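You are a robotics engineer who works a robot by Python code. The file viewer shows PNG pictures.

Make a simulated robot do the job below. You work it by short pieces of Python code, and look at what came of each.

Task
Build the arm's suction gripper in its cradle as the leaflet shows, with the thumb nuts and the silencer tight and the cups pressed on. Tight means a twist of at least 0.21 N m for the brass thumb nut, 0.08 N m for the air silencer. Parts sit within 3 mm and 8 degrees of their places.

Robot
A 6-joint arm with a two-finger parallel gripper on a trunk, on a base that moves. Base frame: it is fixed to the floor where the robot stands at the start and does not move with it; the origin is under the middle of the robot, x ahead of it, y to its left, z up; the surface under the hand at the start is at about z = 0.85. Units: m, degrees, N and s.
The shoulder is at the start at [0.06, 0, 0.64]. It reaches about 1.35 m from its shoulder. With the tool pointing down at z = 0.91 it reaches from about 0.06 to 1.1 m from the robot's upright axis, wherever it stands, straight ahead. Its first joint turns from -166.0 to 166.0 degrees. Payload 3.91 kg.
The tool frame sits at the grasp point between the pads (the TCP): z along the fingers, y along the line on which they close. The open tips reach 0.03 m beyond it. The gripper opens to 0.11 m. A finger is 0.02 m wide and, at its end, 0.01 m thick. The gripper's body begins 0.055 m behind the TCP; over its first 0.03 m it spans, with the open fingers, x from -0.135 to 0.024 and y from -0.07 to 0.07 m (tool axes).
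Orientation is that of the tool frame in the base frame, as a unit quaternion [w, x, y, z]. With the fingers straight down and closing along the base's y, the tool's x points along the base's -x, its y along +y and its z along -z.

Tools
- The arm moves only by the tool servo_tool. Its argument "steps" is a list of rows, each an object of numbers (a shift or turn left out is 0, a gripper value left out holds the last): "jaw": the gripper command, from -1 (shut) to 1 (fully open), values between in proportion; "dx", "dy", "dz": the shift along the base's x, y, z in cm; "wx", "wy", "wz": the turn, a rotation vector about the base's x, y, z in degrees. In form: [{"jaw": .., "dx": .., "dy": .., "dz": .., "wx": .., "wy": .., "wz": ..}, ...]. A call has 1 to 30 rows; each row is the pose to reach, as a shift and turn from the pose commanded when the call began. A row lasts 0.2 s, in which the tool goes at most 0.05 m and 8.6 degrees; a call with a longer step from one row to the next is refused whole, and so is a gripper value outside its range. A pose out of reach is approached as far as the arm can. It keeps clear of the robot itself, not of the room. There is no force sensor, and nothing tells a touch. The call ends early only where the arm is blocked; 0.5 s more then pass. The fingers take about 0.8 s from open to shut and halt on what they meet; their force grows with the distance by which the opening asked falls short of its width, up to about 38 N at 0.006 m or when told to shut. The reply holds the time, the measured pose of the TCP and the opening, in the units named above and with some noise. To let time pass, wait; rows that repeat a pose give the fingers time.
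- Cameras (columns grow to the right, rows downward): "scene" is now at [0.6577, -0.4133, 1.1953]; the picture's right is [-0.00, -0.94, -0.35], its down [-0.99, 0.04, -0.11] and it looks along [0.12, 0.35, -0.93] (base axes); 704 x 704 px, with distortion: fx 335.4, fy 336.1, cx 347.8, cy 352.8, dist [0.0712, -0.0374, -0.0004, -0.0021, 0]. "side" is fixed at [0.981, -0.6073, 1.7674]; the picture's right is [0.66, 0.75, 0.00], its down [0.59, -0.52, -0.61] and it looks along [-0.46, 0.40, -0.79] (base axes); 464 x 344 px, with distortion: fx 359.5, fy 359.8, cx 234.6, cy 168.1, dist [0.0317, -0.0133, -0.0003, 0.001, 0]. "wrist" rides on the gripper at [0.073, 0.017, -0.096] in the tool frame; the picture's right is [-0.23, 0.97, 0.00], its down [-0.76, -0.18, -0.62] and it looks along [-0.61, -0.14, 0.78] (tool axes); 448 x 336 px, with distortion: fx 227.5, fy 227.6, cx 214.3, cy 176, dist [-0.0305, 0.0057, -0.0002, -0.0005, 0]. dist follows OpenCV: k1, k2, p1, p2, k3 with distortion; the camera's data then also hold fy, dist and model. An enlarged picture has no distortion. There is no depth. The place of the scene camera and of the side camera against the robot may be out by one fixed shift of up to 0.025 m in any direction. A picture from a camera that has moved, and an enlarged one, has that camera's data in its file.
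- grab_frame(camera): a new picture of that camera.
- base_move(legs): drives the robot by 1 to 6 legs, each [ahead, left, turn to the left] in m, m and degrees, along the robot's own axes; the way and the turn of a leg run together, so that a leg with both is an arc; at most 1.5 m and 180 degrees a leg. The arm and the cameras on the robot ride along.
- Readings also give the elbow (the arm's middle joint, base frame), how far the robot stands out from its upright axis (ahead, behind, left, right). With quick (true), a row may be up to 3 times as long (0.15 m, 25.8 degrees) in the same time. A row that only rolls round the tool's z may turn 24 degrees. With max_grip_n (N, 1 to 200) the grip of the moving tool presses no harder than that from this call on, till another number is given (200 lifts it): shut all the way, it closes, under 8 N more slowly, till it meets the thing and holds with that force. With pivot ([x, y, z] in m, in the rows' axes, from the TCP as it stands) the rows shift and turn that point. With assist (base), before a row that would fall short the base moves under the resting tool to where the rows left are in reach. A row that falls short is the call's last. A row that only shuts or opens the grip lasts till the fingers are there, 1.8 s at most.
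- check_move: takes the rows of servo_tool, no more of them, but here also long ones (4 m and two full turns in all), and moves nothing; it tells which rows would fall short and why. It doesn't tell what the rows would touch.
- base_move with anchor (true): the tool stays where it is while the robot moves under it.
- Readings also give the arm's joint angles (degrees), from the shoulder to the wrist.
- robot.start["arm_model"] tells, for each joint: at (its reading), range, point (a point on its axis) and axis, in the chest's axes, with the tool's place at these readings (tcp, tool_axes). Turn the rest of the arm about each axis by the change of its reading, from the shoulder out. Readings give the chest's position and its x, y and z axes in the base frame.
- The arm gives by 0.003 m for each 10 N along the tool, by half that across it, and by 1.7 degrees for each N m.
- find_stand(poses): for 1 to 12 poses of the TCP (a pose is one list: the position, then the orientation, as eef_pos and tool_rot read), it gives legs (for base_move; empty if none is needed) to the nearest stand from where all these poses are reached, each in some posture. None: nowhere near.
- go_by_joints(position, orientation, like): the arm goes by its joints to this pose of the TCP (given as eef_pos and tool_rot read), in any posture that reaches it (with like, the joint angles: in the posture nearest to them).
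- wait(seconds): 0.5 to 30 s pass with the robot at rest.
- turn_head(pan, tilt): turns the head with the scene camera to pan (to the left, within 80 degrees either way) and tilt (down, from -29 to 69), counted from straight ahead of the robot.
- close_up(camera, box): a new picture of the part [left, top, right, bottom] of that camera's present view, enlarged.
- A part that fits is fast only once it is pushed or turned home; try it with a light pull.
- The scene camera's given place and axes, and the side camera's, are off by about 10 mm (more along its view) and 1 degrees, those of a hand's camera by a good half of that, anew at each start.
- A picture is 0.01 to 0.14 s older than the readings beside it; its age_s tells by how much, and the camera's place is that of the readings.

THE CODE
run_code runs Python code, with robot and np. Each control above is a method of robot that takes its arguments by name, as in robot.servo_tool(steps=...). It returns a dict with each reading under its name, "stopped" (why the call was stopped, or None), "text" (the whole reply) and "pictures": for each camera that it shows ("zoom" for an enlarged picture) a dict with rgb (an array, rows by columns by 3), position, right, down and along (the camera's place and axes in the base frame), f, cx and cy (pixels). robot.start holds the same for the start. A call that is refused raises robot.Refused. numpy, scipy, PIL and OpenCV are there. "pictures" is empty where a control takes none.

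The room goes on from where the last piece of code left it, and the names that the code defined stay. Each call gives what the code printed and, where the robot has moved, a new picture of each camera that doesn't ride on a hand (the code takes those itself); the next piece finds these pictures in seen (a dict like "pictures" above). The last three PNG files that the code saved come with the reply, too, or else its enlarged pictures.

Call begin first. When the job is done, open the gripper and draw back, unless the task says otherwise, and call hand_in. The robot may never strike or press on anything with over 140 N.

Request:
begin()

```text
The code runs in /workdir/runs/start0.
time_s: 0.0
eef_pos: [0.5322, -0.4579, 1.1831]
tool_rot: [-0.001, -0.001, 1.0, 0.001]
width: 0.1102
joint angles: [44.1, 8.3, 0.0, 68.3, 0.0, 103.3, -44.1]
elbow: [0.1512, -0.0917, 1.2195]
robot x, y, heading: [-0.0019, 0.0019, 0.1]
stands out: [0.669, 0.305, 0.305, 0.527]
chest position: [0.0613, -0.0007, 0.6393]
chest axes: [[1.0, 0.0, -0.0029], [0.0, 1.0, 0.0019], [0.0029, -0.0019, 1.0]]
head pan, tilt: [20.5, -6.7]
at 0 s; pictures: scene, side
```

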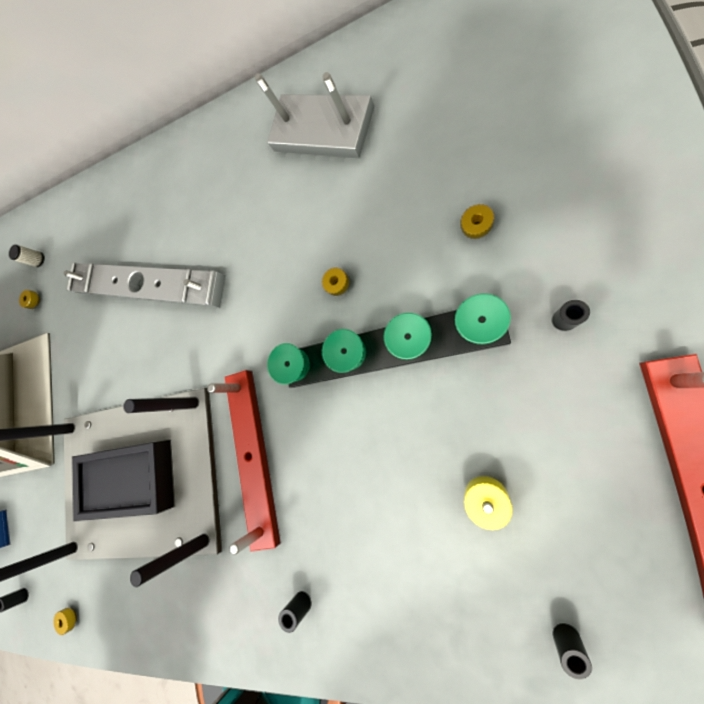

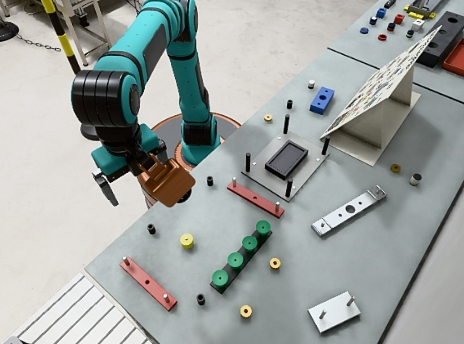

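```python
import pprint
s=robot.start
for k,v in s.items():
    if k!='pictures': print(k, v)
for k,v in s['pictures'].items():
    print(k,{a:b for a,b in v.items() if a!='rgb'})
r=robot.grab_frame(camera='wrist')
print(r['text'])
from PIL import Image
Image.fromarray(r['pictures']['wrist']['rgb']).save('w.png')
print({a:b for a,b in r['pictures']['wrist'].items() if a!='rgb'})
r=robot.close_up(camera='side',box=[300,20,464,180])
Image.fromarray(r['pictures']['zoom']['rgb']).save('z.png')
print({a:b for a,b in r['pictures']['zoom'].items() if a!='rgb'}, r['pictures']['zoom']['rgb'].shape)
```

```text
stopped None
text time_s: 0.0
eef_pos: [0.5322, -0.4579, 1.1831]
tool_rot: [-0.001, -0.001, 1.0, 0.001]
width: 0.1102
joint angles: [44.1, 8.3, 0.0, 68.3, 0.0, 103.3, -44.1]
elbow: [0.1512, -0.0917, 1.2195]
robot x, y, heading: [-0.0019, 0.0019, 0.1]
stands out: [0.669, 0.305, 0.305, 0.527]
chest position: [0.0613, -0.0007, 0.6393]
chest axes: [[1.0, 0.0, -0.0029], [0.0, 1.0, 0.0019], [0.0029, -0.0019, 1.0]]
head pan, tilt: [20.5, -6.7]
time_s 0.0
eef_pos [0.5322, -0.4579, 1.1831]
tool_rot [-0.001, -0.001, 1.0, 0.001]
width 0.1102
joint angles [44.1, 8.3, 0.0, 68.3, 0.0, 103.3, -44.1]
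elbow [0.1512, -0.0917, 1.2195]
robot x, y, heading [-0.0019, 0.0019, 0.1]
stands out [0.669, 0.305, 0.305, 0.527]
chest position [0.0613, -0.0007, 0.6393]
chest axes [[1.0, 0.0, -0.0029], [0.0, 1.0, 0.0019], [0.0029, -0.0019, 1.0]]
head pan, tilt [20.5, -6.7]
arm_model {'at': [44.15, 8.34, 0.0, 68.26, 0.04, 103.29, -44.14], 'range': [[-164.0, 164.0], [-84.0, 118.0], [0.0, 0.0], [2.0, 147.0], [-164.0, 164.0], [-115.0, 115.0], [-172.0, 172.0]], 'point': [[-0.0014, 0.0009, -0.1493], [-0.0018, 0.0012, 0.0007], [0.0161, -0.0164, 0.1767], [0.091, -0.0894, 0.581], [0.2052, -0.2005, 0.6671], [0.4647, -0.4524, 0.7546], [0.465, -0.4526, 0.6846]], 'axis': [[0.0029, -0.0019, -1.0], [0.6965, 0.7175, 0.0007], [0.0, 0.0, 0.0], [0.6965, 0.7175, 0.0007], [0.6973, -0.6771, 0.2351], [0.6964, 0.7176, 0.0013], [0.0047, -0.0028, -1.0]], 'slides': [False, False, False, False, False, False, False], 'tcp': [0.4657, -0.453, 0.5496], 'tool_axes': [[-1.0, 0.0, -0.0047], [0.0, 1.0, -0.0028], [0.0047, -0.0028, -1.0]]}
scene {'position': array([ 0.6577, -0.4133,  1.1953]), 'right': array([-4.000e-04, -9.365e-01, -3.506e-01]), 'down': array([-0.9932,  0.0411, -0.1087]), 'along': array([ 0.1162,  0.3482, -0.9302]), 'f': 335.4, 'cx': 347.8, 'cy': 352.8, 'fy': 336.1, 'dist': array([ 0.0712, -0.0374, -0.0004, -0.0021,  0.    ]), 'model': 'radial', 'age_s': 0.034}
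wrist {'position': array([ 0.4587, -0.4402,  1.2793]), 'right': array([ 0.2276,  0.9737, -0.    ]), 'down': array([ 0.7622, -0.1781,  0.6224]), 'along': array([ 0.6061, -0.1416, -0.7826]), 'f': 227.5, 'cx': 214.3, 'cy': 176.0, 'fy': 227.6, 'dist': array([-0.0305,  0.0057, -0.0002, -0.0005,  0.    ]), 'model': 'radial', 'age_s': 0.048}
side {'position': array([ 0.981 , -0.6073,  1.7674]), 'right': array([0.6591, 0.752 , 0.    ]), 'down': array([ 0.5944, -0.521 , -0.6126]), 'along': array([-0.4607,  0.4038, -0.7904]), 'f': 359.5, 'cx': 234.6, 'cy': 168.1, 'fy': 359.8, 'dist': array([ 0.0317, -0.0133, -0.0003,  0.001 ,  0.    ]), 'model': 'radial', 'age_s': 0.035}
taken
{'position': array([ 0.4587, -0.4402,  1.2793]), 'right': array([ 0.2276,  0.9737, -0.    ]), 'down': array([ 0.7622, -0.1781,  0.6224]), 'along': array([ 0.6061, -0.1416, -0.7826]), 'f': 227.5, 'cx': 214.3, 'cy': 176.0, 'fy': 227.6, 'dist': array([-0.0305,  0.0057, -0.0002, -0.0005,  0.    ]), 'model': 'radial', 'age_s': 0.048}
{'position': array([ 0.981 , -0.6073,  1.7674]), 'right': array([0.6591, 0.752 , 0.    ]), 'down': array([ 0.5944, -0.521 , -0.6126]), 'along': array([-0.4607,  0.4038, -0.7904]), 'f': 787.3, 'cx': -50.0, 'cy': 321.9, 'age_s': 0.035} (348, 464, 3)
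at 0 s; pictures: w.png, z.png
```

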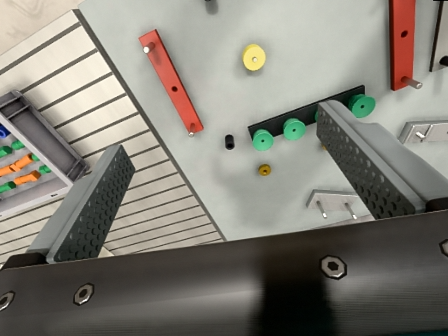

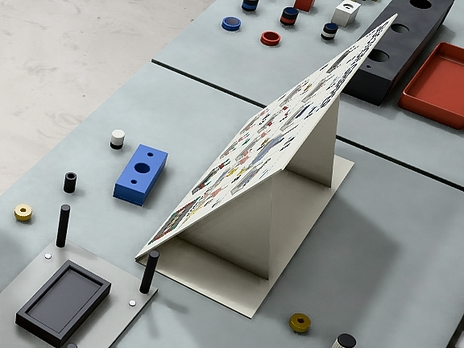

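```python
import cv2, numpy as np, time, os, pickle
from PIL import Image, ImageDraw
from scipy.spatial.transform import Rotation as Rot
np.set_printoptions(precision=4,suppress=True,linewidth=160)
def Kof(p):
    return np.array([[p['f'],0,p['cx']],[0,p.get('fy',p['f']),p['cy']],[0,0,1.]]), np.array(p.get('dist',[0,0,0,0,0]),float)
def Rof(p): return np.array([p['right'],p['down'],p['along']]).T
def ray(p,u,v):
    K,d=Kof(p)
    n=cv2.undistortPointsIter(np.array([[[u,v]]],float),K,d,None,None,(3,50,1e-10))[0,0]
    r=Rof(p)@np.array([n[0],n[1],1.]); return r/np.linalg.norm(r)
def onz(p,u,v,z):
    r=ray(p,u,v); o=np.array(p['position']); return o+r*(z-o[2])/r[2]
def proj(p,X):
    K,d=Kof(p); X=np.atleast_2d(X).astype(float)
    c=(X-np.array(p['position']))@Rof(p)
    return cv2.projectPoints(c,np.zeros(3),np.zeros(3),K,d)[0][:,0]
def tri(obs):
    A=np.zeros((3,3));b=np.zeros(3)
    for p,u,v in obs:
        r=ray(p,u,v);M=np.eye(3)-np.outer(r,r);A+=M;b+=M@np.array(p['position'])
    X=np.linalg.solve(A,b)
    return X,[np.round(proj(p,X)[0]-[u,v],1) for p,u,v in obs]
def save(p,name,scale=1):
    im=Image.fromarray(p['rgb'] if isinstance(p,dict) else p)
    if scale!=1: im=im.resize((int(im.width*scale),int(im.height*scale)),Image.BICUBIC)
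    im.save(name)
S0=robot.start['pictures']
sc,sd=S0['scene'],S0['side']
for n,a,b in [('yellow',(488,507),(186,239)),('nut1',(477,219),(246,311)),('nut2',(334,280),(275,262)),('cup4',(482,319),(220,277)),('cup1',(287,363),(263,227)),('redhole',(248,457),(255,199)),('barhole',(136,281),(350,209)),('nut3',(61,622),(268,118))]:
    print(n,tri([(sc,*a),(sd,*b)]))
for n,a in [('leafBL',(320,139)),('leafbase',(374,165)),('leafbase2',(421,94)),('blue',(322,100)),('cradle',(286,158)),('tableedge',(84,267)),('tableedge2',(327,48))]:
    print(n,onz(sd,*a,0.85))
```

```text
yellow (array([ 0.572 , -0.4182,  0.9057]), [array([0.3, 0.5]), array([0.1, 0. ])])
nut1 (array([ 0.8074, -0.42  ,  0.8929]), [array([-0.3, -0. ]), array([-0.1,  0. ])])
nut2 (array([ 0.7684, -0.2856,  0.8966]), [array([-1.2,  0.1]), array([-0.3,  0.4])])
cup4 (array([ 0.7136, -0.4201,  0.9209]), [array([-0.4, -0.1]), array([-0.1,  0. ])])
cup1 (array([ 0.6848, -0.2483,  0.9197]), [array([-0.7,  0.2]), array([-0.1,  0.2])])
redhole (array([ 0.5914, -0.1871,  0.8875]), [array([ 0.9, -0.8]), array([-0. , -0.4])])
barhole (array([ 0.7968, -0.0158,  0.8962]), [array([-1.2,  0.5]), array([-0. ,  0.5])])
nut3 (array([0.382 , 0.0716, 0.8905]), [array([-0.1,  0.5]), array([0.1, 0.1])])
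leafBL [0.5446 0.1652 0.85  ]
leafbase [0.7337 0.2085 0.85  ]
leafbase2 [0.6452 0.6279 0.85  ]
blue [0.4193 0.3228 0.85  ]
cradle [0.5263 0.0165 0.85  ]
tableedge [ 0.4323 -0.657   0.85  ]
tableedge2 [0.216  0.5938 0.85  ]
at 0 s; pictures: none, as the robot has not moved
```

```python
r=robot.turn_head(pan=60,tilt=-6.7)
print(r['text'])
for k,v in r['pictures'].items(): print(k,{a:b for a,b in v.items() if a!='rgb'})
```

```text
time_s: 1.5
eef_pos: [0.5324, -0.4581, 1.1826]
tool_rot: [-0.001, -0.001, 1.0, 0.001]
width: 0.1102
joint angles: [44.1, 8.4, 0.0, 68.3, 0.0, 103.3, -44.1]
elbow: [0.1543, -0.0932, 1.2204]
robot x, y, heading: [-0.0019, 0.0019, 0.1]
stands out: [0.669, 0.305, 0.305, 0.528]
chest position: [0.0613, -0.0007, 0.6393]
chest axes: [[1.0, 0.0, -0.0029], [0.0, 1.0, 0.0019], [0.0029, -0.0019, 1.0]]
head pan, tilt: [59.9, -6.7]
at 1 s; pictures: scene, side
```

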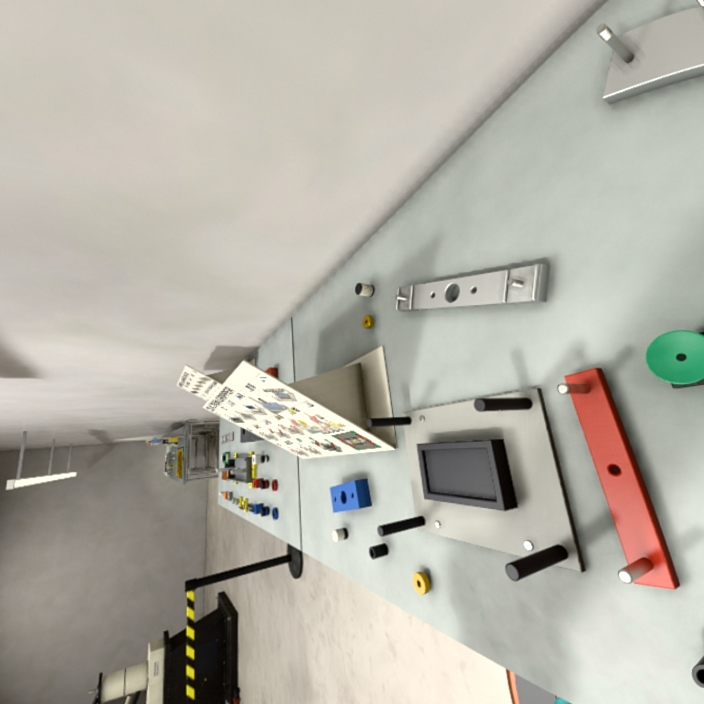

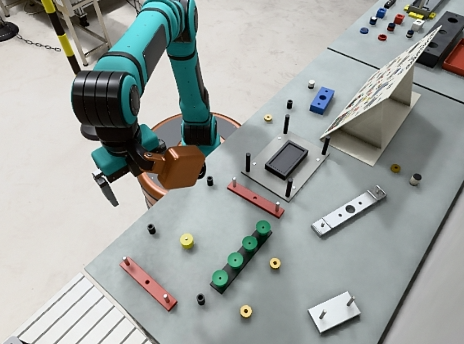

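```python
sc=seen['scene'];sd=seen['side']
print({a:b for a,b in sc.items() if a!='rgb'})
for n,a,b in [('top',(186,366),(442,25)),('nearTop',(246,362),(390,94)),('nearbot',(396,448),(320,139)),('blue',(345,496),(322,99))]:
    print(n,tri([(sc,*a),(sd,*b)]))
def q2R(q): return Rot.from_quat([q[1],q[2],q[3],q[0]])
def R2q(R):
    q=R.as_quat(); return [float(q[3]),float(q[0]),float(q[1]),float(q[2])]
RD=Rot.from_matrix(np.diag([-1.,1,-1]))
def Ryaw(a): return Rot.from_euler('z',a,degrees=True)*RD
class St: pass
st=St(); st.p=np.array(robot.start['eef_pos']); st.R=q2R(robot.start['tool_rot']); st.last=r
def yaw_of(R):
    m=(R*RD.inv()).as_matrix(); return np.degrees(np.arctan2(m[1,0],m[0,0]))
def brief(r):
    R=q2R(r['tool_rot'])
    print('t',r['time_s'],'p',np.array(r['eef_pos']),'yaw %.1f'%yaw_of(R),'zax',R.as_matrix()[:,2],'w',r['width'],'j',r['joint angles'],'STOP:'+str(r['stopped']) if r['stopped'] else '')
print(r.keys())
c=robot.check_move(steps=[{'dx':-20,'dy':30,'dz':5},{'dx':-28,'dy':70,'dz':5}]);print(c['text'])
```

```text
{'position': array([ 0.658 , -0.3485,  1.2499]), 'right': array([-0.0018, -0.4997, -0.8662]), 'down': array([-0.9932,  0.1015, -0.0565]), 'along': array([ 0.1162,  0.8602, -0.4965]), 'f': 335.4, 'cx': 347.8, 'cy': 352.8, 'fy': 336.1, 'dist': array([ 0.0712, -0.0374, -0.0004, -0.0021,  0.    ]), 'model': 'radial', 'age_s': 0.034}
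top (array([0.6897, 0.4074, 1.2084]), [array([-11.4,  10.9]), array([ 3.8, 10.1])])
nearTop (array([0.7003, 0.1856, 1.1291]), [array([-2.9,  3.1]), array([0.8, 2.3])])
nearbot (array([0.5562, 0.148 , 0.8666]), [array([-1.4,  1.5]), array([0.2, 1.1])])
blue (array([0.447 , 0.2786, 0.8962]), [array([-0.6,  1.1]), array([0.3, 0.6])])
dict_keys(['stopped', 'text', 'time_s', 'eef_pos', 'tool_rot', 'width', 'joint angles', 'elbow', 'robot x, y, heading', 'stands out', 'chest position', 'chest axes', 'head pan, tilt', 'pictures'])
every row is in reach
at 1 s; pictures: scene, side
```

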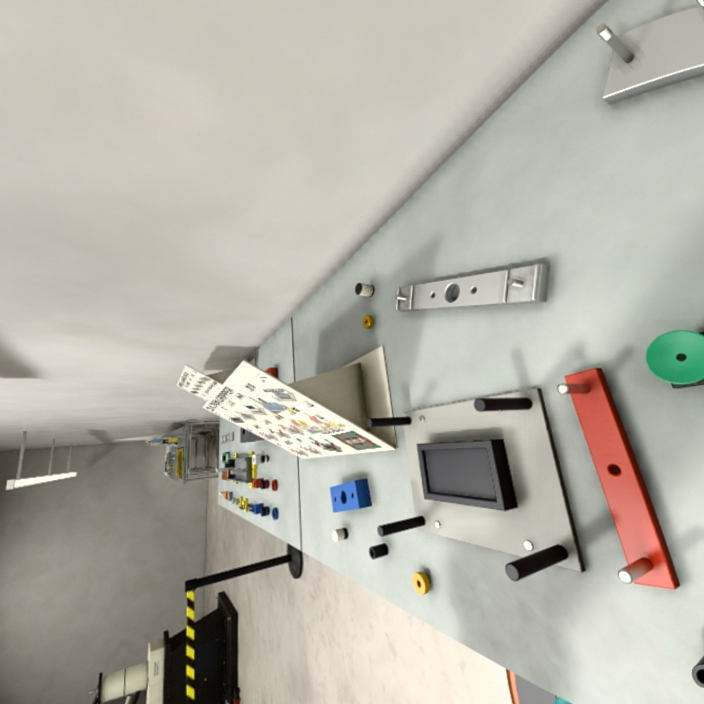

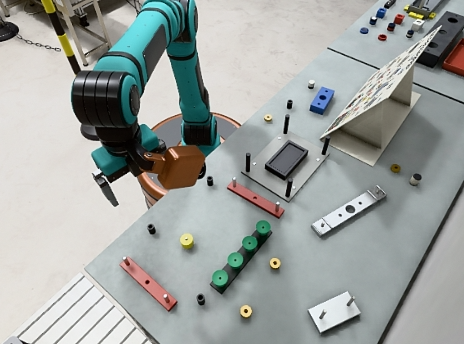

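```python
def rows_to(p0,R0,p1,R1,sp=0.04,sa=7.0):
    d=np.linalg.norm(p1-p0); rv=(R1*R0.inv()).as_rotvec()
    n=max(1,int(np.ceil(d/sp-1e-6)),int(np.ceil(np.degrees(np.linalg.norm(rv))/sa-1e-6)))
    return [(p0+(p1-p0)*(i+1)/n, Rot.from_rotvec(rv*(i+1)/n)*R0) for i in range(n)]
def send(poses,jaw=None,verbose=True,**kw):
    r=None
    i=0
    while i<len(poses):
        ch=[]
        for P in poses[i:i+30]:
            if np.degrees((P[1]*st.R.inv()).magnitude())>170: break
            ch.append(P)
        rows=[]
        for P in ch:
            d=(P[0]-st.p)*100; w=(P[1]*st.R.inv()).as_rotvec(degrees=True)
            row=dict(dx=float(d[0]),dy=float(d[1]),dz=float(d[2]),wx=float(w[0]),wy=float(w[1]),wz=float(w[2]))
            if len(P)>2 and P[2] is not None: row['jaw']=float(P[2])
            elif jaw is not None: row['jaw']=float(jaw)
            rows.append(row)
        r=robot.servo_tool(steps=rows,**kw); st.last=r
        if r['stopped']:
            print('STOPPED',r['text'])
            st.p=np.array(r['eef_pos']); st.R=q2R(r['tool_rot']); break
        st.p=np.array(ch[-1][0]); st.R=ch[-1][1]
        i+=len(ch)
    if verbose: brief(r)
    return r
def move(p=None,R=None,jaw=None,sp=0.04,sa=7.0,hold=0,verbose=True,**kw):
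    p=st.p.copy() if p is None else np.array(p,float)
    R=st.R if R is None else R
    P=rows_to(st.p,st.R,p,R,sp,sa)
    P+= [P[-1]]*hold
    return send(P,jaw,verbose,**kw)
def rel(dx=0,dy=0,dz=0,**kw): return move(st.p+[dx,dy,dz],**kw)
st.p=np.array([0.5322,-0.4579,1.1831]); st.R=q2R([-0.001,-0.001,1.0,0.001])
r=robot.turn_head(pan=0,tilt=-25)
r=move([0.40,-0.1,1.25],RD)
r=move([0.30,0.27,1.22],Rot.from_euler('z',10,degrees=True)*Rot.from_euler('y',-15,degrees=True)*RD)
print(r['text'])
```

```text
t 6.5 p [ 0.401  -0.0973  1.2501] yaw 0.1 zax [-0.002  0.002 -1.   ] w 0.1102 j [16.2, -18.2, 0.0, 87.1, 0.0, 111.1, -16.2] 
t 9.0 p [0.2962 0.2721 1.2248] yaw 10.0 zax [ 0.2568  0.0442 -0.9655] w 0.1102 j [-55.4, -22.5, 0.0, 93.9, -10.9, 97.8, 43.0] 
time_s: 9.0
eef_pos: [0.2962, 0.2721, 1.2248]
tool_rot: [0.131, -0.086, 0.988, 0.011]
width: 0.1102
joint angles: [-55.4, -22.5, 0.0, 93.9, -10.9, 97.8, 43.0]
elbow: [-0.0463, -0.152, 1.2066]
joints allow a turn about the tool's z of: [130.0, -210.0]
robot x, y, heading: [-0.0019, 0.0019, 0.1]
stands out: [0.434, 0.305, 0.343, 0.305]
chest position: [0.0608, 0.0009, 0.6395]
chest axes: [[1.0, -0.0001, -0.001], [0.0001, 1.0, 0.0], [0.001, 0.0, 1.0]]
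head pan, tilt: [0.1, -24.9]
at 9 s; pictures: scene, side
```

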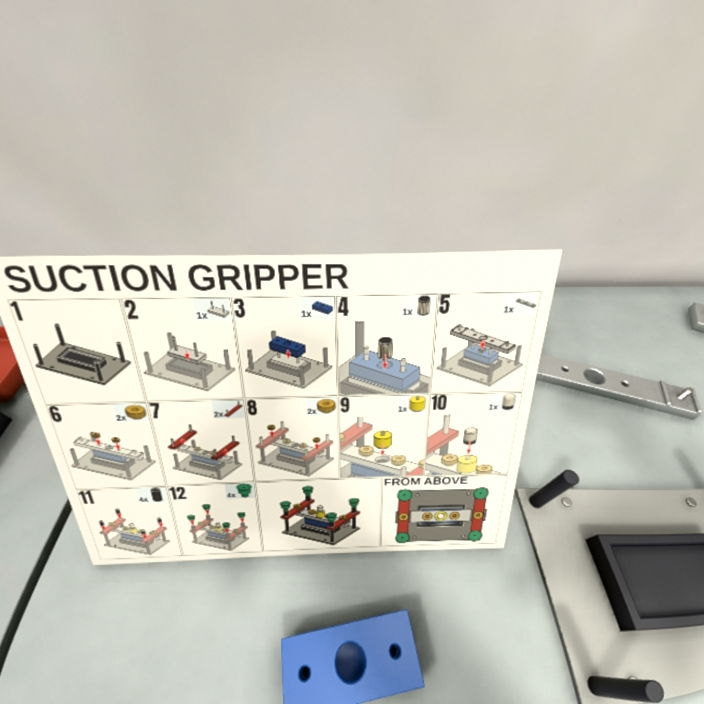

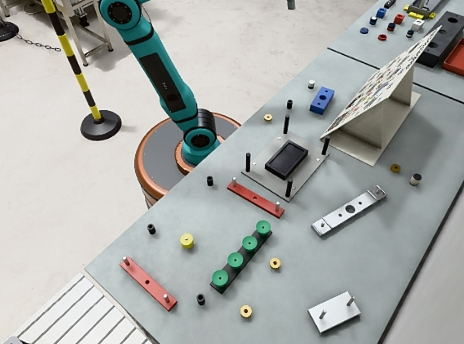

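```python
def zoom(box,cam='scene',name=None,scale=1):
    r=robot.close_up(camera=cam,box=[int(b) for b in box]); p=r['pictures']['zoom']
    if name: save(p,name,scale)
    return p
z1=zoom([5,285,245,525],name='a.png',scale=1.4)
z2=zoom([225,285,445,505],name='b.png',scale=1.4)
z3=zoom([330,285,550,505],name='c.png',scale=1.4)
print(z1['rgb'].shape)
```

```text
(704, 704, 3)
at 9 s; pictures: a.png, b.png, c.png
```

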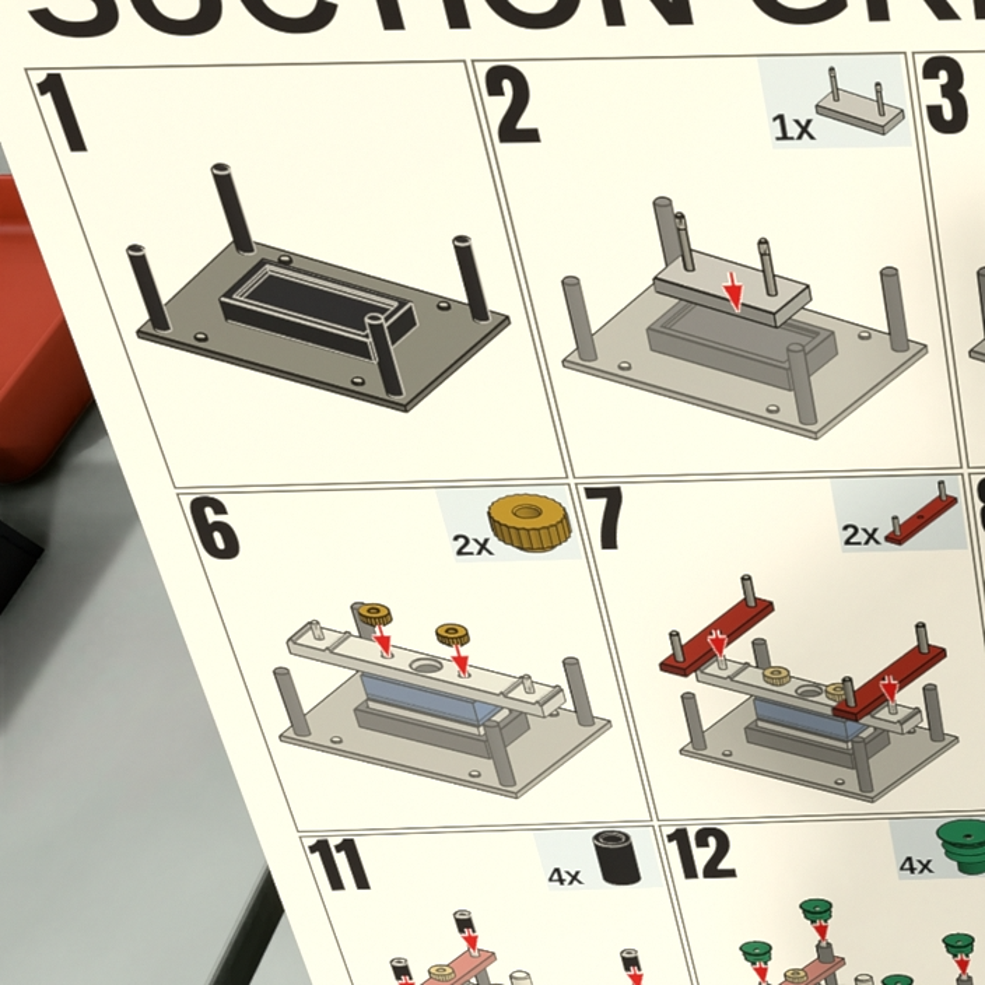

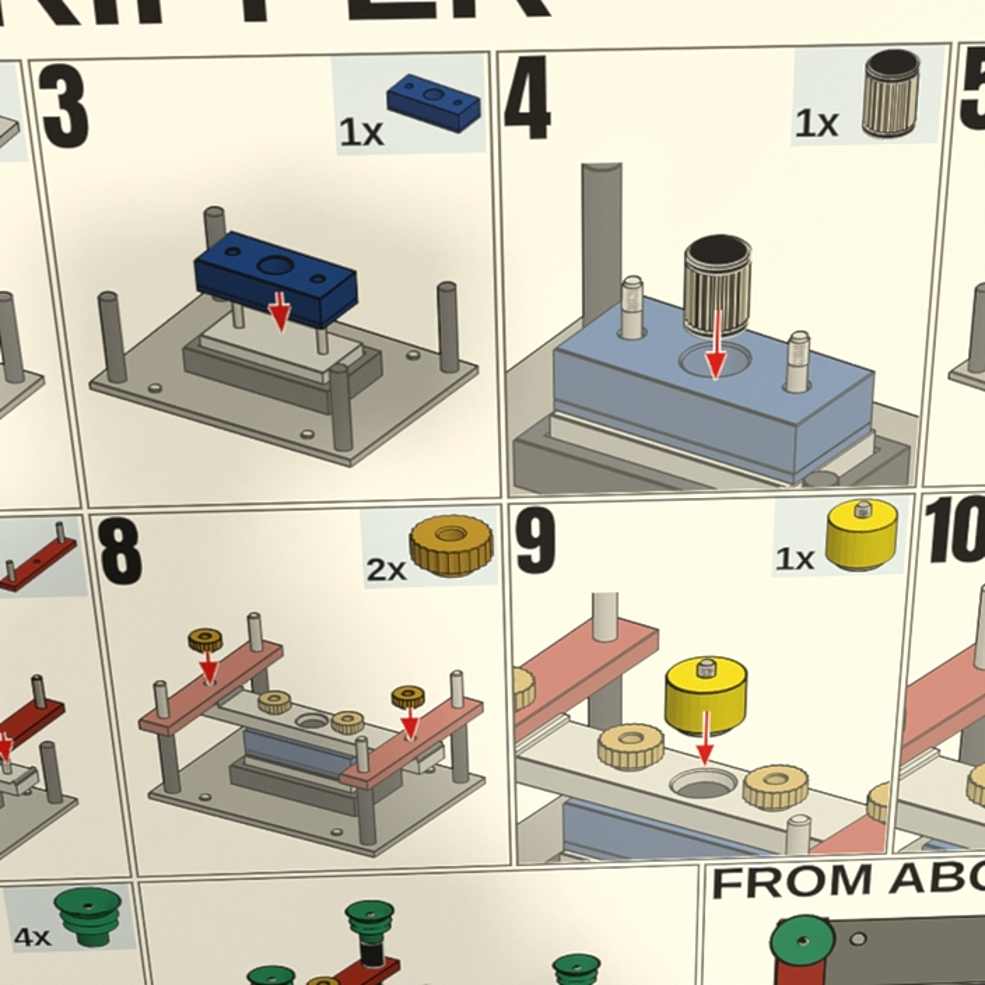

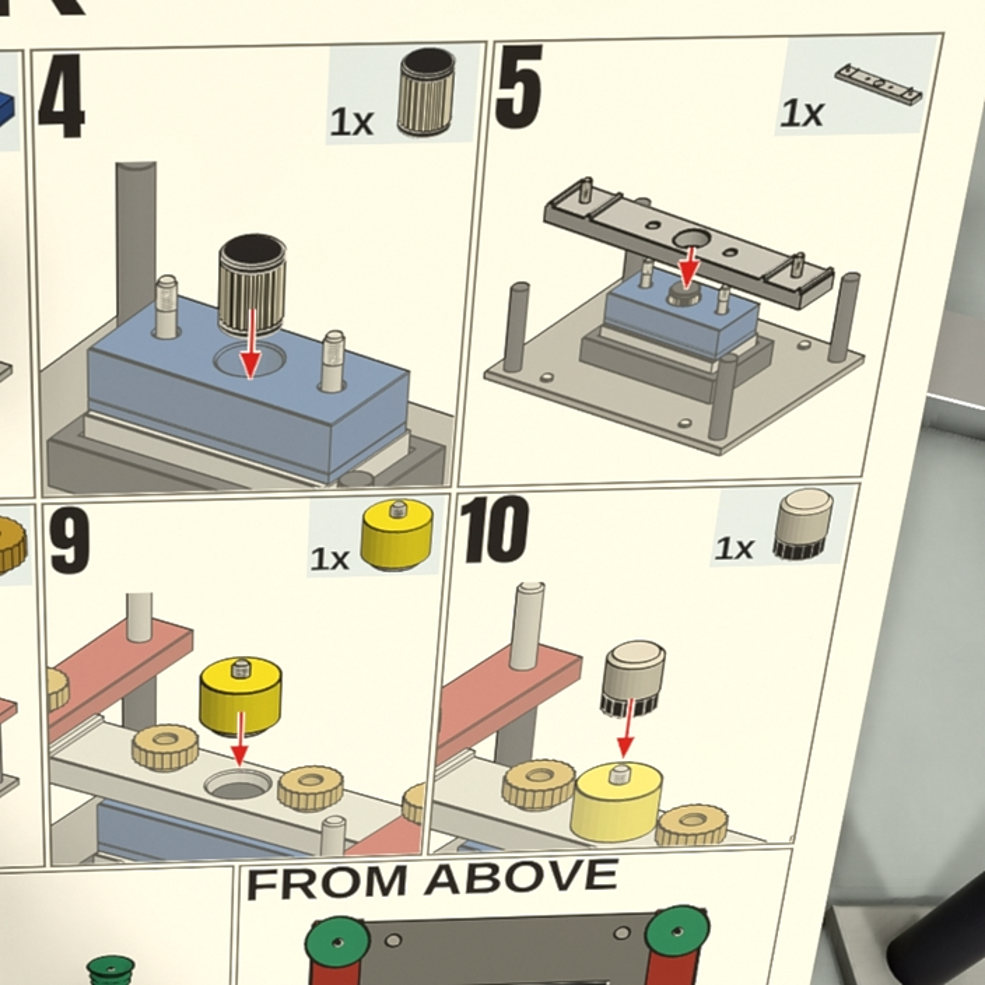

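```python
z1=zoom([80,430,265,615],name='a.png',scale=1.4)
z2=zoom([260,455,385,580],name='b.png',scale=1.4)
z3=zoom([380,450,510,580],name='c.png',scale=1.4)
```

```text
at 9 s; pictures: a.png, b.png, c.png
```

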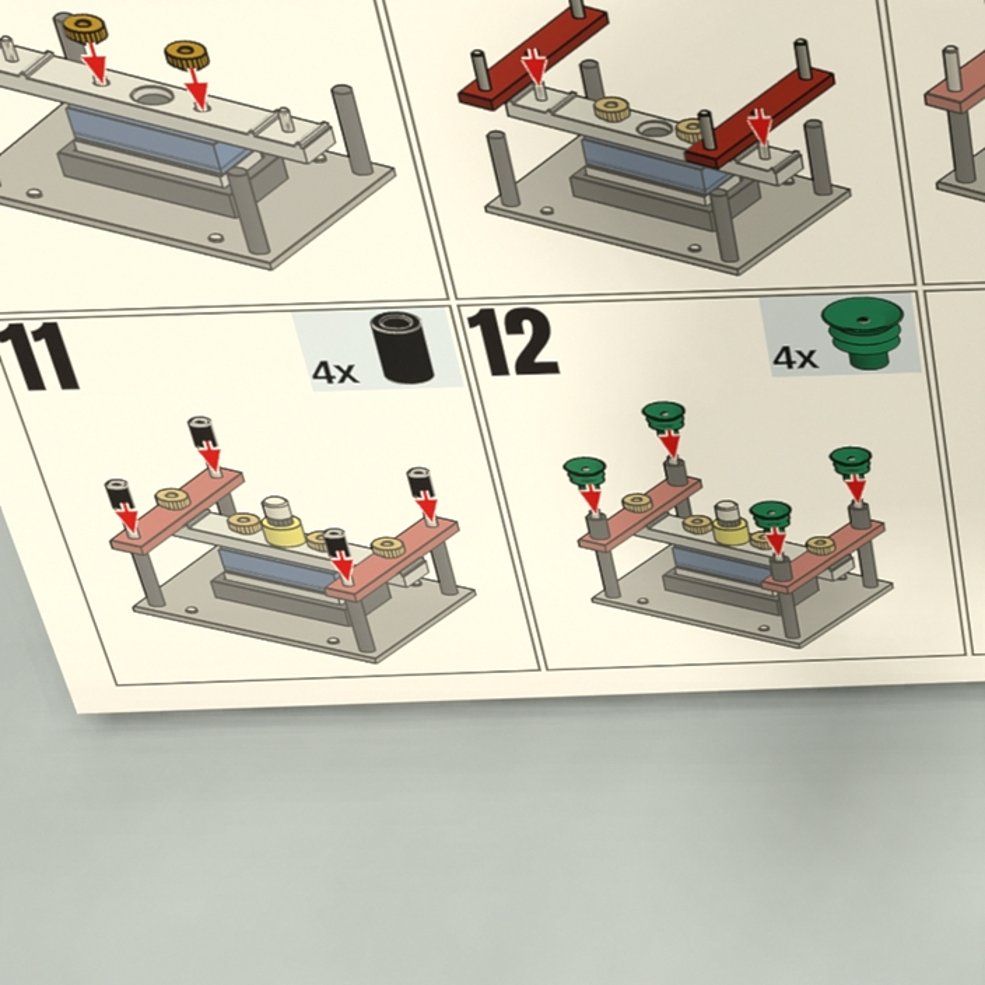

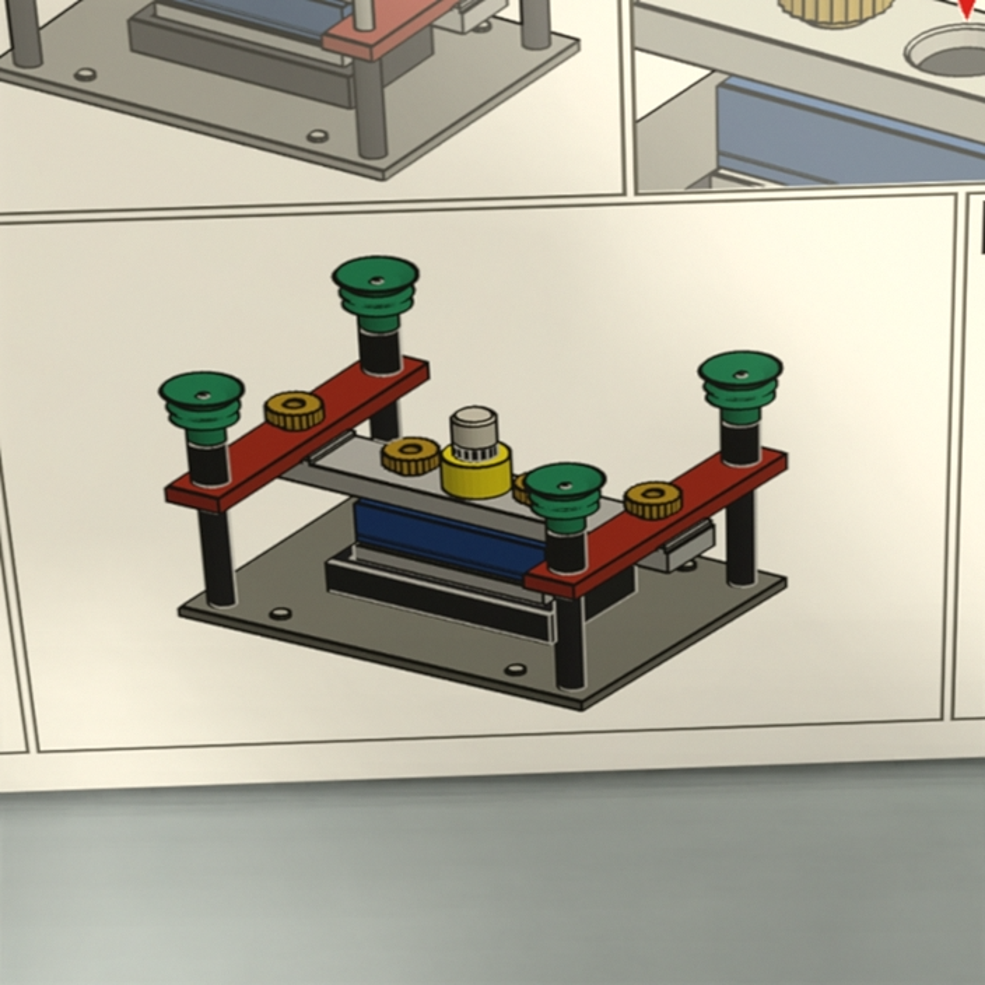

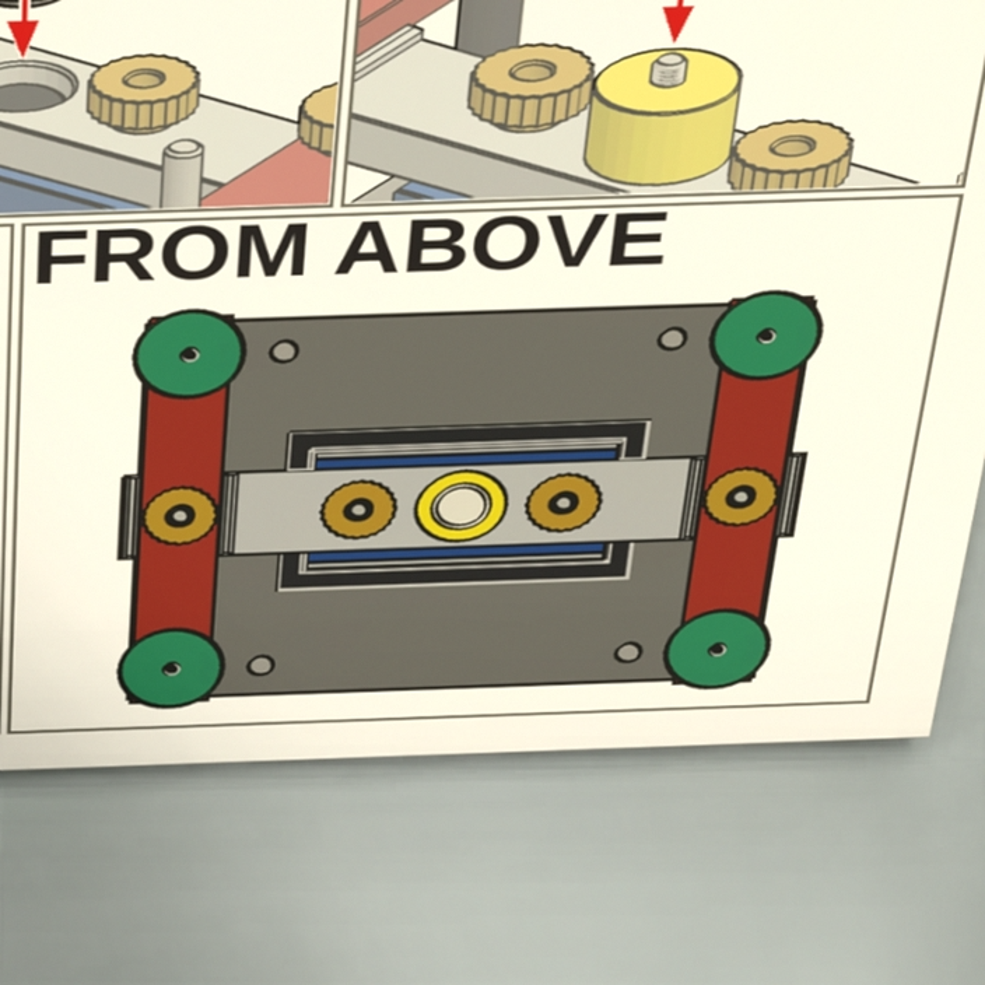

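```python
r=move([0.40,-0.05,1.22],RD)
r=robot.turn_head(pan=0,tilt=0)
r=move([0.55,-0.28,1.15],Ryaw(45))
for i in range(4):
    r=robot.wait(seconds=0.5); p=robot.grab_frame(camera='scene')
    print(r['eef_pos'],r['tool_rot'],r['head pan, tilt'],p['pictures']['scene']['position'],p['pictures']['scene']['along'],list(p.keys()))
sd=robot.grab_frame(camera='side')['pictures']['side']
u,v=proj(sd,np.array(r['eef_pos'])+[0.03,0.03,0.06])[0]
z=zoom([u-70,v-60,u+70,v+50],'side','a.png',2)
save(robot.grab_frame(camera='wrist')['pictures']['wrist'],'w.png',2)
```

```text
t 11.4 p [ 0.399  -0.049   1.2241] yaw -0.1 zax [-0.    -0.002 -1.   ] w 0.1102 j [8.2, -20.5, 0.0, 91.9, -0.2, 108.4, -8.1] 
t 14.9 p [ 0.5502 -0.2824  1.1533] yaw 44.9 zax [ 0.0026 -0.0011 -1.    ] w 0.1102 j [30.0, -1.9, 0.0, 83.4, 0.1, 98.1, -74.9] 
[0.551, -0.2824, 1.1518] [0.001, -0.382, 0.924, 0.0] [0.1, 0.0] [ 0.629  -0.2054  1.1522] [ 0.0013  0.0024 -1.    ] ['stopped', 'text', 'taken', 'pictures']
[0.5511, -0.2823, 1.1518] [0.001, -0.382, 0.924, 0.0] [0.1, 0.0] [ 0.6291 -0.2053  1.1521] [ 0.0012  0.0023 -1.    ] ['stopped', 'text', 'taken', 'pictures']
[0.5511, -0.2823, 1.1517] [0.001, -0.382, 0.924, 0.0] [0.1, 0.0] [ 0.6291 -0.2053  1.1521] [ 0.0012  0.0024 -1.    ] ['stopped', 'text', 'taken', 'pictures']
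[0.5511, -0.2823, 1.1517] [0.001, -0.382, 0.924, 0.0] [0.1, 0.0] [ 0.6291 -0.2053  1.1521] [ 0.0012  0.0024 -1.    ] ['stopped', 'text', 'taken', 'pictures']
at 17 s; pictures: scene, side, a.png, w.png
```

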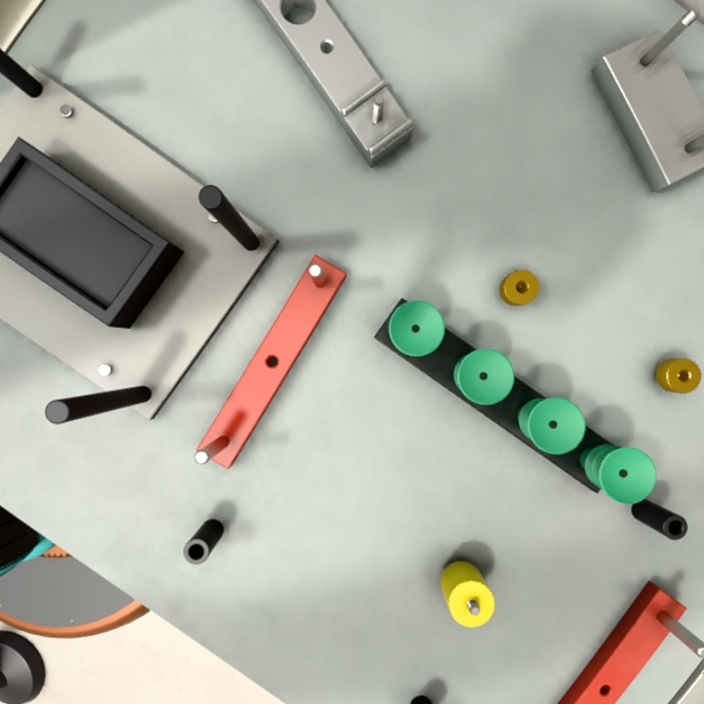

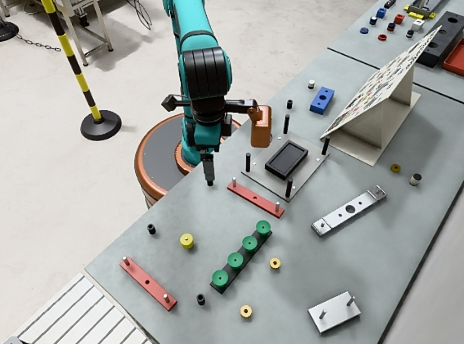

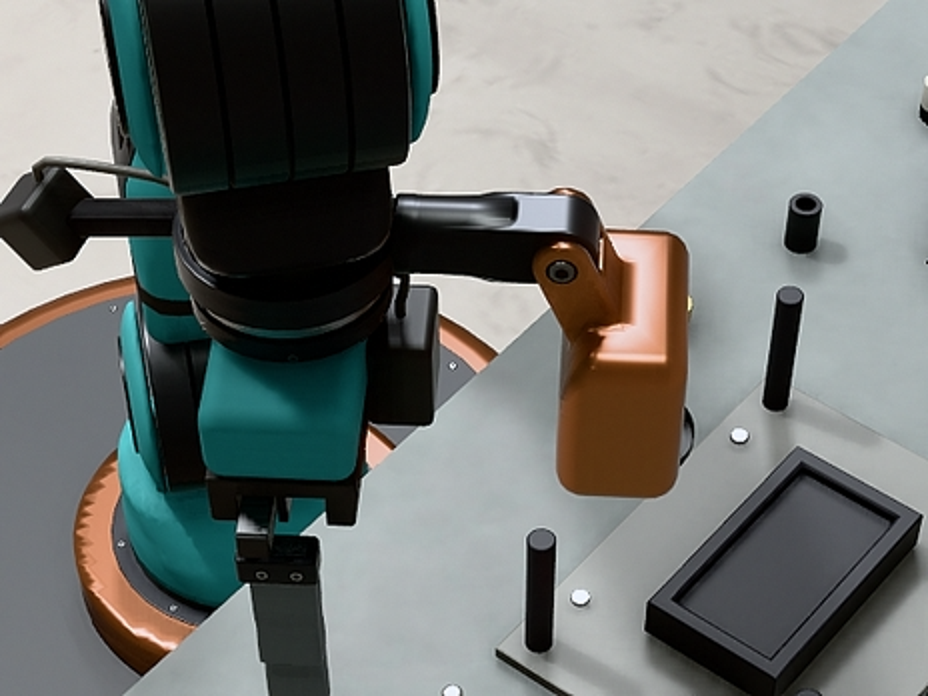

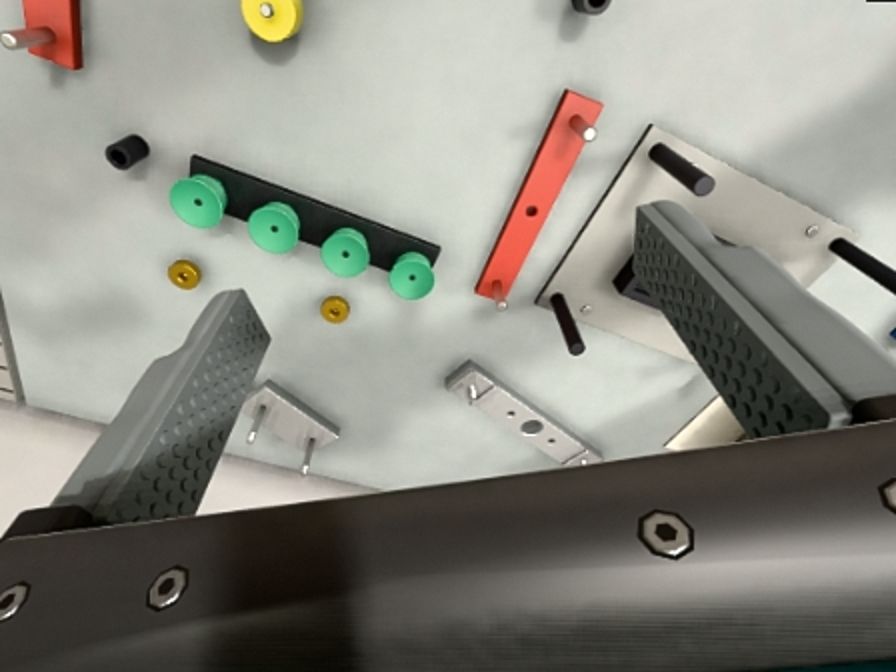

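```python
t0=time.time()
r=robot.turn_head(pan=0,tilt=30); r=robot.wait(seconds=0.5)
print(r['text'])
p=robot.grab_frame(camera='scene')['pictures']['scene']
R=q2R(r['tool_rot'])
print(R.inv().apply(p['position']-np.array(r['eef_pos'])),R.inv().apply(p['along']))
t1=time.time()
sd=robot.grab_frame(camera='side')['pictures']['side']
u,v=proj(sd,np.array(r['eef_pos'])+[0.03,0.03,0.04])[0]
z=zoom([u-70,v-55,u+70,v+55],'side','a.png',2)
print(time.time()-t1,t1-t0)
```

```text
time_s: 18.8
eef_pos: [0.551, -0.2823, 1.1518]
tool_rot: [0.001, -0.382, 0.924, 0.0]
width: 0.1102
joint angles: [30.1, -1.7, 0.0, 83.4, 0.1, 98.1, -75.0]
elbow: [0.0836, -0.015, 1.2304]
robot x, y, heading: [-0.0019, 0.0019, 0.1]
stands out: [0.653, 0.305, 0.305, 0.345]
chest position: [0.0602, -0.001, 0.6387]
chest axes: [[1.0, 0.0, -0.0026], [0.0, 1.0, 0.0009], [0.0026, -0.0009, 1.0]]
head pan, tilt: [0.1, 29.9]
[-0.0413 -0.0007 -0.005 ] [0.4991 0.0014 0.8666]
1.8968009948730469 3.01259183883667
at 19 s; pictures: scene, side, a.png
```

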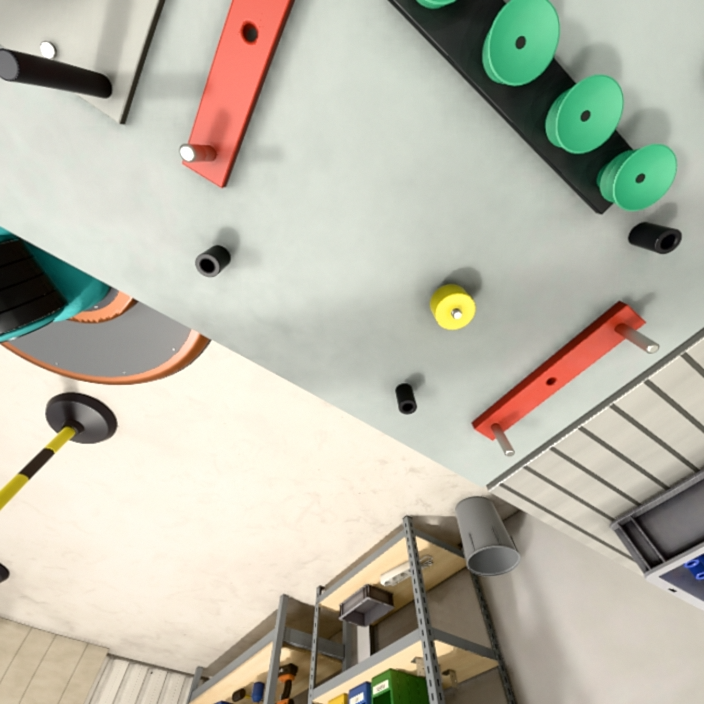

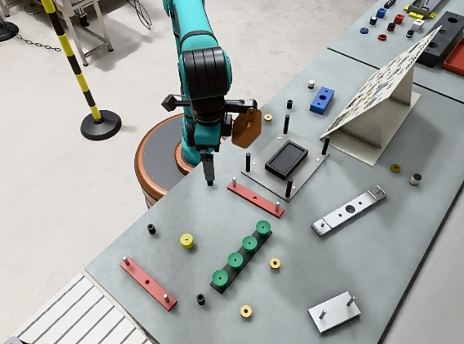

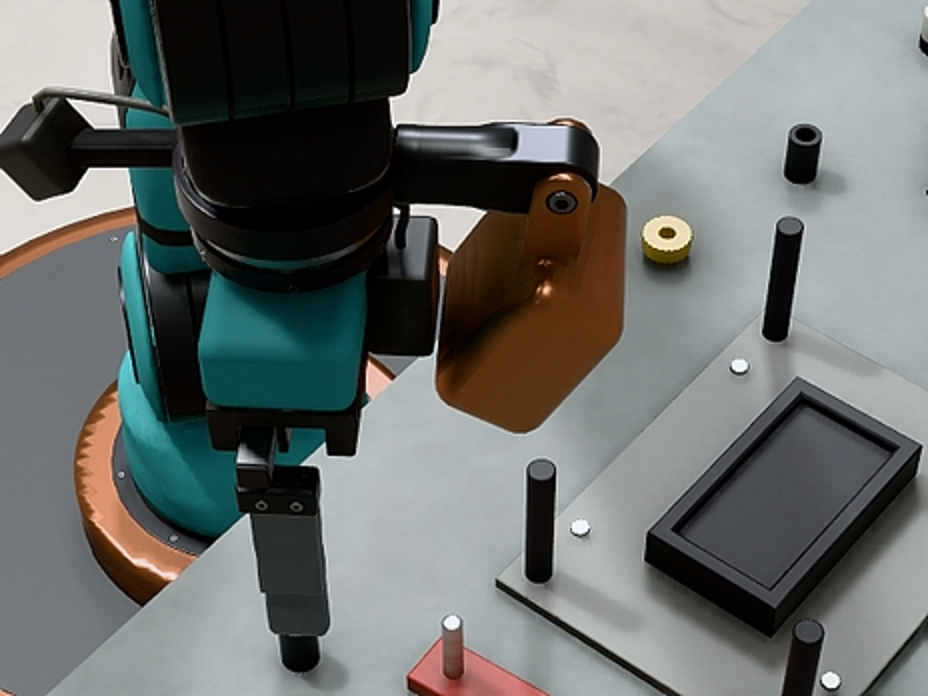

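```python
def settle(t=1.0):
    r=robot.wait(seconds=t); st.last=r; return r
def grab(cam):
    p=robot.grab_frame(camera=cam)['pictures'][cam]; r=st.last
    p=dict(p); p['cam']=cam; p['tcp']=np.array(r['eef_pos']); p['q']=list(r['tool_rot']); p['head']=list(r['head pan, tilt']); p['w']=r['width']; p['j']=list(r['joint angles'])
    return p
def head(pan,tilt):
    r=robot.turn_head(pan=pan,tilt=tilt); st.last=r; return r
CAL=[]
def calview(p,R,tilts):
    move(p,R)
    for k,t in enumerate(tilts):
        if abs(st.last['head pan, tilt'][1]-t)>0.5: head(0,t)
        settle(1.0)
        CAL.append(grab('scene'))
        if k==0: CAL.append(grab('wrist'))
calview(st.p,st.R,[30,0])
calview([0.55,-0.25,1.15],Ryaw(0),[0,15])
calview([0.64,-0.15,1.15],Ryaw(-70),[15,0])
calview([0.72,-0.2,1.15],Ryaw(-140),[0,30])
calview([0.60,-0.33,1.12],Ryaw(-90),[30,15])
calview([0.70,-0.28,1.10],Ryaw(0),[15,30])
calview([0.62,-0.2,1.12],Ryaw(90),[30,15])
pickle.dump(CAL,open('cal.pkl','wb'))
def montage(ims,name,cols=4,w=352):
    ims=[Image.fromarray(i['rgb'] if isinstance(i,dict) else i) for i in ims]
    ims=[i.resize((w,int(i.height*w/i.width)),Image.LANCZOS) for i in ims]
    h=max(i.height for i in ims); rows=(len(ims)+cols-1)//cols
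    M=Image.new('RGB',(w*cols,h*rows))
    for k,i in enumerate(ims): M.paste(i,((k%cols)*w,(k//cols)*h))
    M.save(name)
montage([c for c in CAL if c['cam']=='scene'],'a.png')
montage([c for c in CAL if c['cam']=='wrist'],'b.png')
for c in CAL:
    R=q2R(c['q']); print(c['cam'],c['head'],R.inv().apply(c['position']-c['tcp']),R.inv().apply(c['along']))
```

```text
t 19.9 p [ 0.5518 -0.2825  1.152 ] yaw 44.9 zax [ 0.0018  0.0008 -1.    ] w 0.1102 j [29.9, -1.7, 0.0, 83.3, 0.1, 98.2, -74.8] 
t 25.2 p [ 0.5492 -0.2478  1.1506] yaw 0.0 zax [ 0.002  0.    -1.   ] w 0.1102 j [27.0, -3.6, 0.0, 85.4, 0.1, 97.8, -26.9] 
t 30.9 p [ 0.6394 -0.1473  1.1528] yaw -70.4 zax [-0.0012 -0.0016 -1.    ] w 0.1102 j [14.3, 1.3, 0.0, 80.1, -0.1, 98.5, 56.0] 
t 36.5 p [ 0.7199 -0.1988  1.1524] yaw -140.2 zax [-0.0077  0.0036 -1.    ] w 0.1102 j [16.8, 10.7, 0.0, 68.6, 0.0, 100.9, 123.4] 
t 41.9 p [ 0.5982 -0.3288  1.1228] yaw -90.0 zax [-0.0042  0.0014 -1.    ] w 0.1102 j [31.3, 4.0, 0.0, 80.0, -0.1, 95.9, 58.7] 
t 48.1 p [ 0.6998 -0.2774  1.1019] yaw -0.1 zax [-0.002 -0.002 -1.   ] w 0.1102 j [23.4, 10.3, 0.0, 74.5, -0.3, 95.1, -23.3] 
t 54.3 p [ 0.6204 -0.1972  1.1213] yaw 89.8 zax [ 0.0057 -0.0028 -1.    ] w 0.1102 j [19.4, 0.2, 0.0, 84.5, 0.0, 94.8, -109.3] 
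scene [0.1, 29.9] [-0.042   0.0006 -0.0054] [0.4991 0.0014 0.8666]
wrist [0.1, 29.9] [ 0.0727  0.0189 -0.0944] [-0.6067 -0.1418  0.7821]
scene [0.1, 0.1] [-0.1101  0.0006 -0.0005] [0.0017 0.0016 1.    ]
scene [0.1, 0.1] [-0.1096 -0.0004 -0.0008] [0.0007 0.002  1.    ]
wrist [0.1, 0.1] [ 0.073   0.0156 -0.0951] [-0.6083 -0.1408  0.7811]
scene [0.1, 14.9] [-0.0756 -0.0003  0.0013] [0.2555 0.0021 0.9668]
scene [0.1, 14.9] [-0.0764 -0.0008  0.0029] [0.2553 0.0024 0.9668]
wrist [0.1, 14.9] [ 0.0723  0.0151 -0.0941] [-0.6071 -0.1391  0.7824]
scene [0.1, 0.1] [-0.1102 -0.0009  0.0007] [0.0014 0.0024 1.    ]
scene [0.1, 0.1] [-0.1103  0.      0.0003] [0.0025 0.0032 1.    ]
wrist [0.1, 0.1] [ 0.0721  0.0157 -0.0953] [-0.6063 -0.1401  0.7828]
scene [0.1, 29.9] [-0.0424  0.     -0.0045] [0.4984 0.0028 0.8669]
scene [0.1, 29.9] [-0.041   0.0008 -0.0051] [0.4984 0.0015 0.867 ]
wrist [0.1, 29.9] [ 0.0737  0.0165 -0.0947] [-0.6074 -0.1436  0.7813]
scene [0.1, 15.1] [-0.0743  0.0007  0.0018] [0.2609 0.001  0.9654]
scene [0.1, 15.1] [-0.0745  0.0005  0.0017] [0.2626 0.0012 0.9649]
wrist [0.1, 15.1] [ 0.0735  0.0182 -0.0952] [-0.6058 -0.1431  0.7827]
scene [0.1, 29.9] [-0.0414  0.0005 -0.0053] [0.4991 0.0017 0.8666]
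scene [0.1, 29.9] [-0.0426  0.0002 -0.0052] [0.4964 0.0026 0.8681]
wrist [0.1, 29.9] [ 0.0726  0.0176 -0.0949] [-0.6084 -0.1405  0.7811]
scene [0.1, 15.1] [-0.0758  0.0003  0.0016] [0.2596 0.0033 0.9657]
at 57 s; pictures: scene, side, a.png, b.png
```

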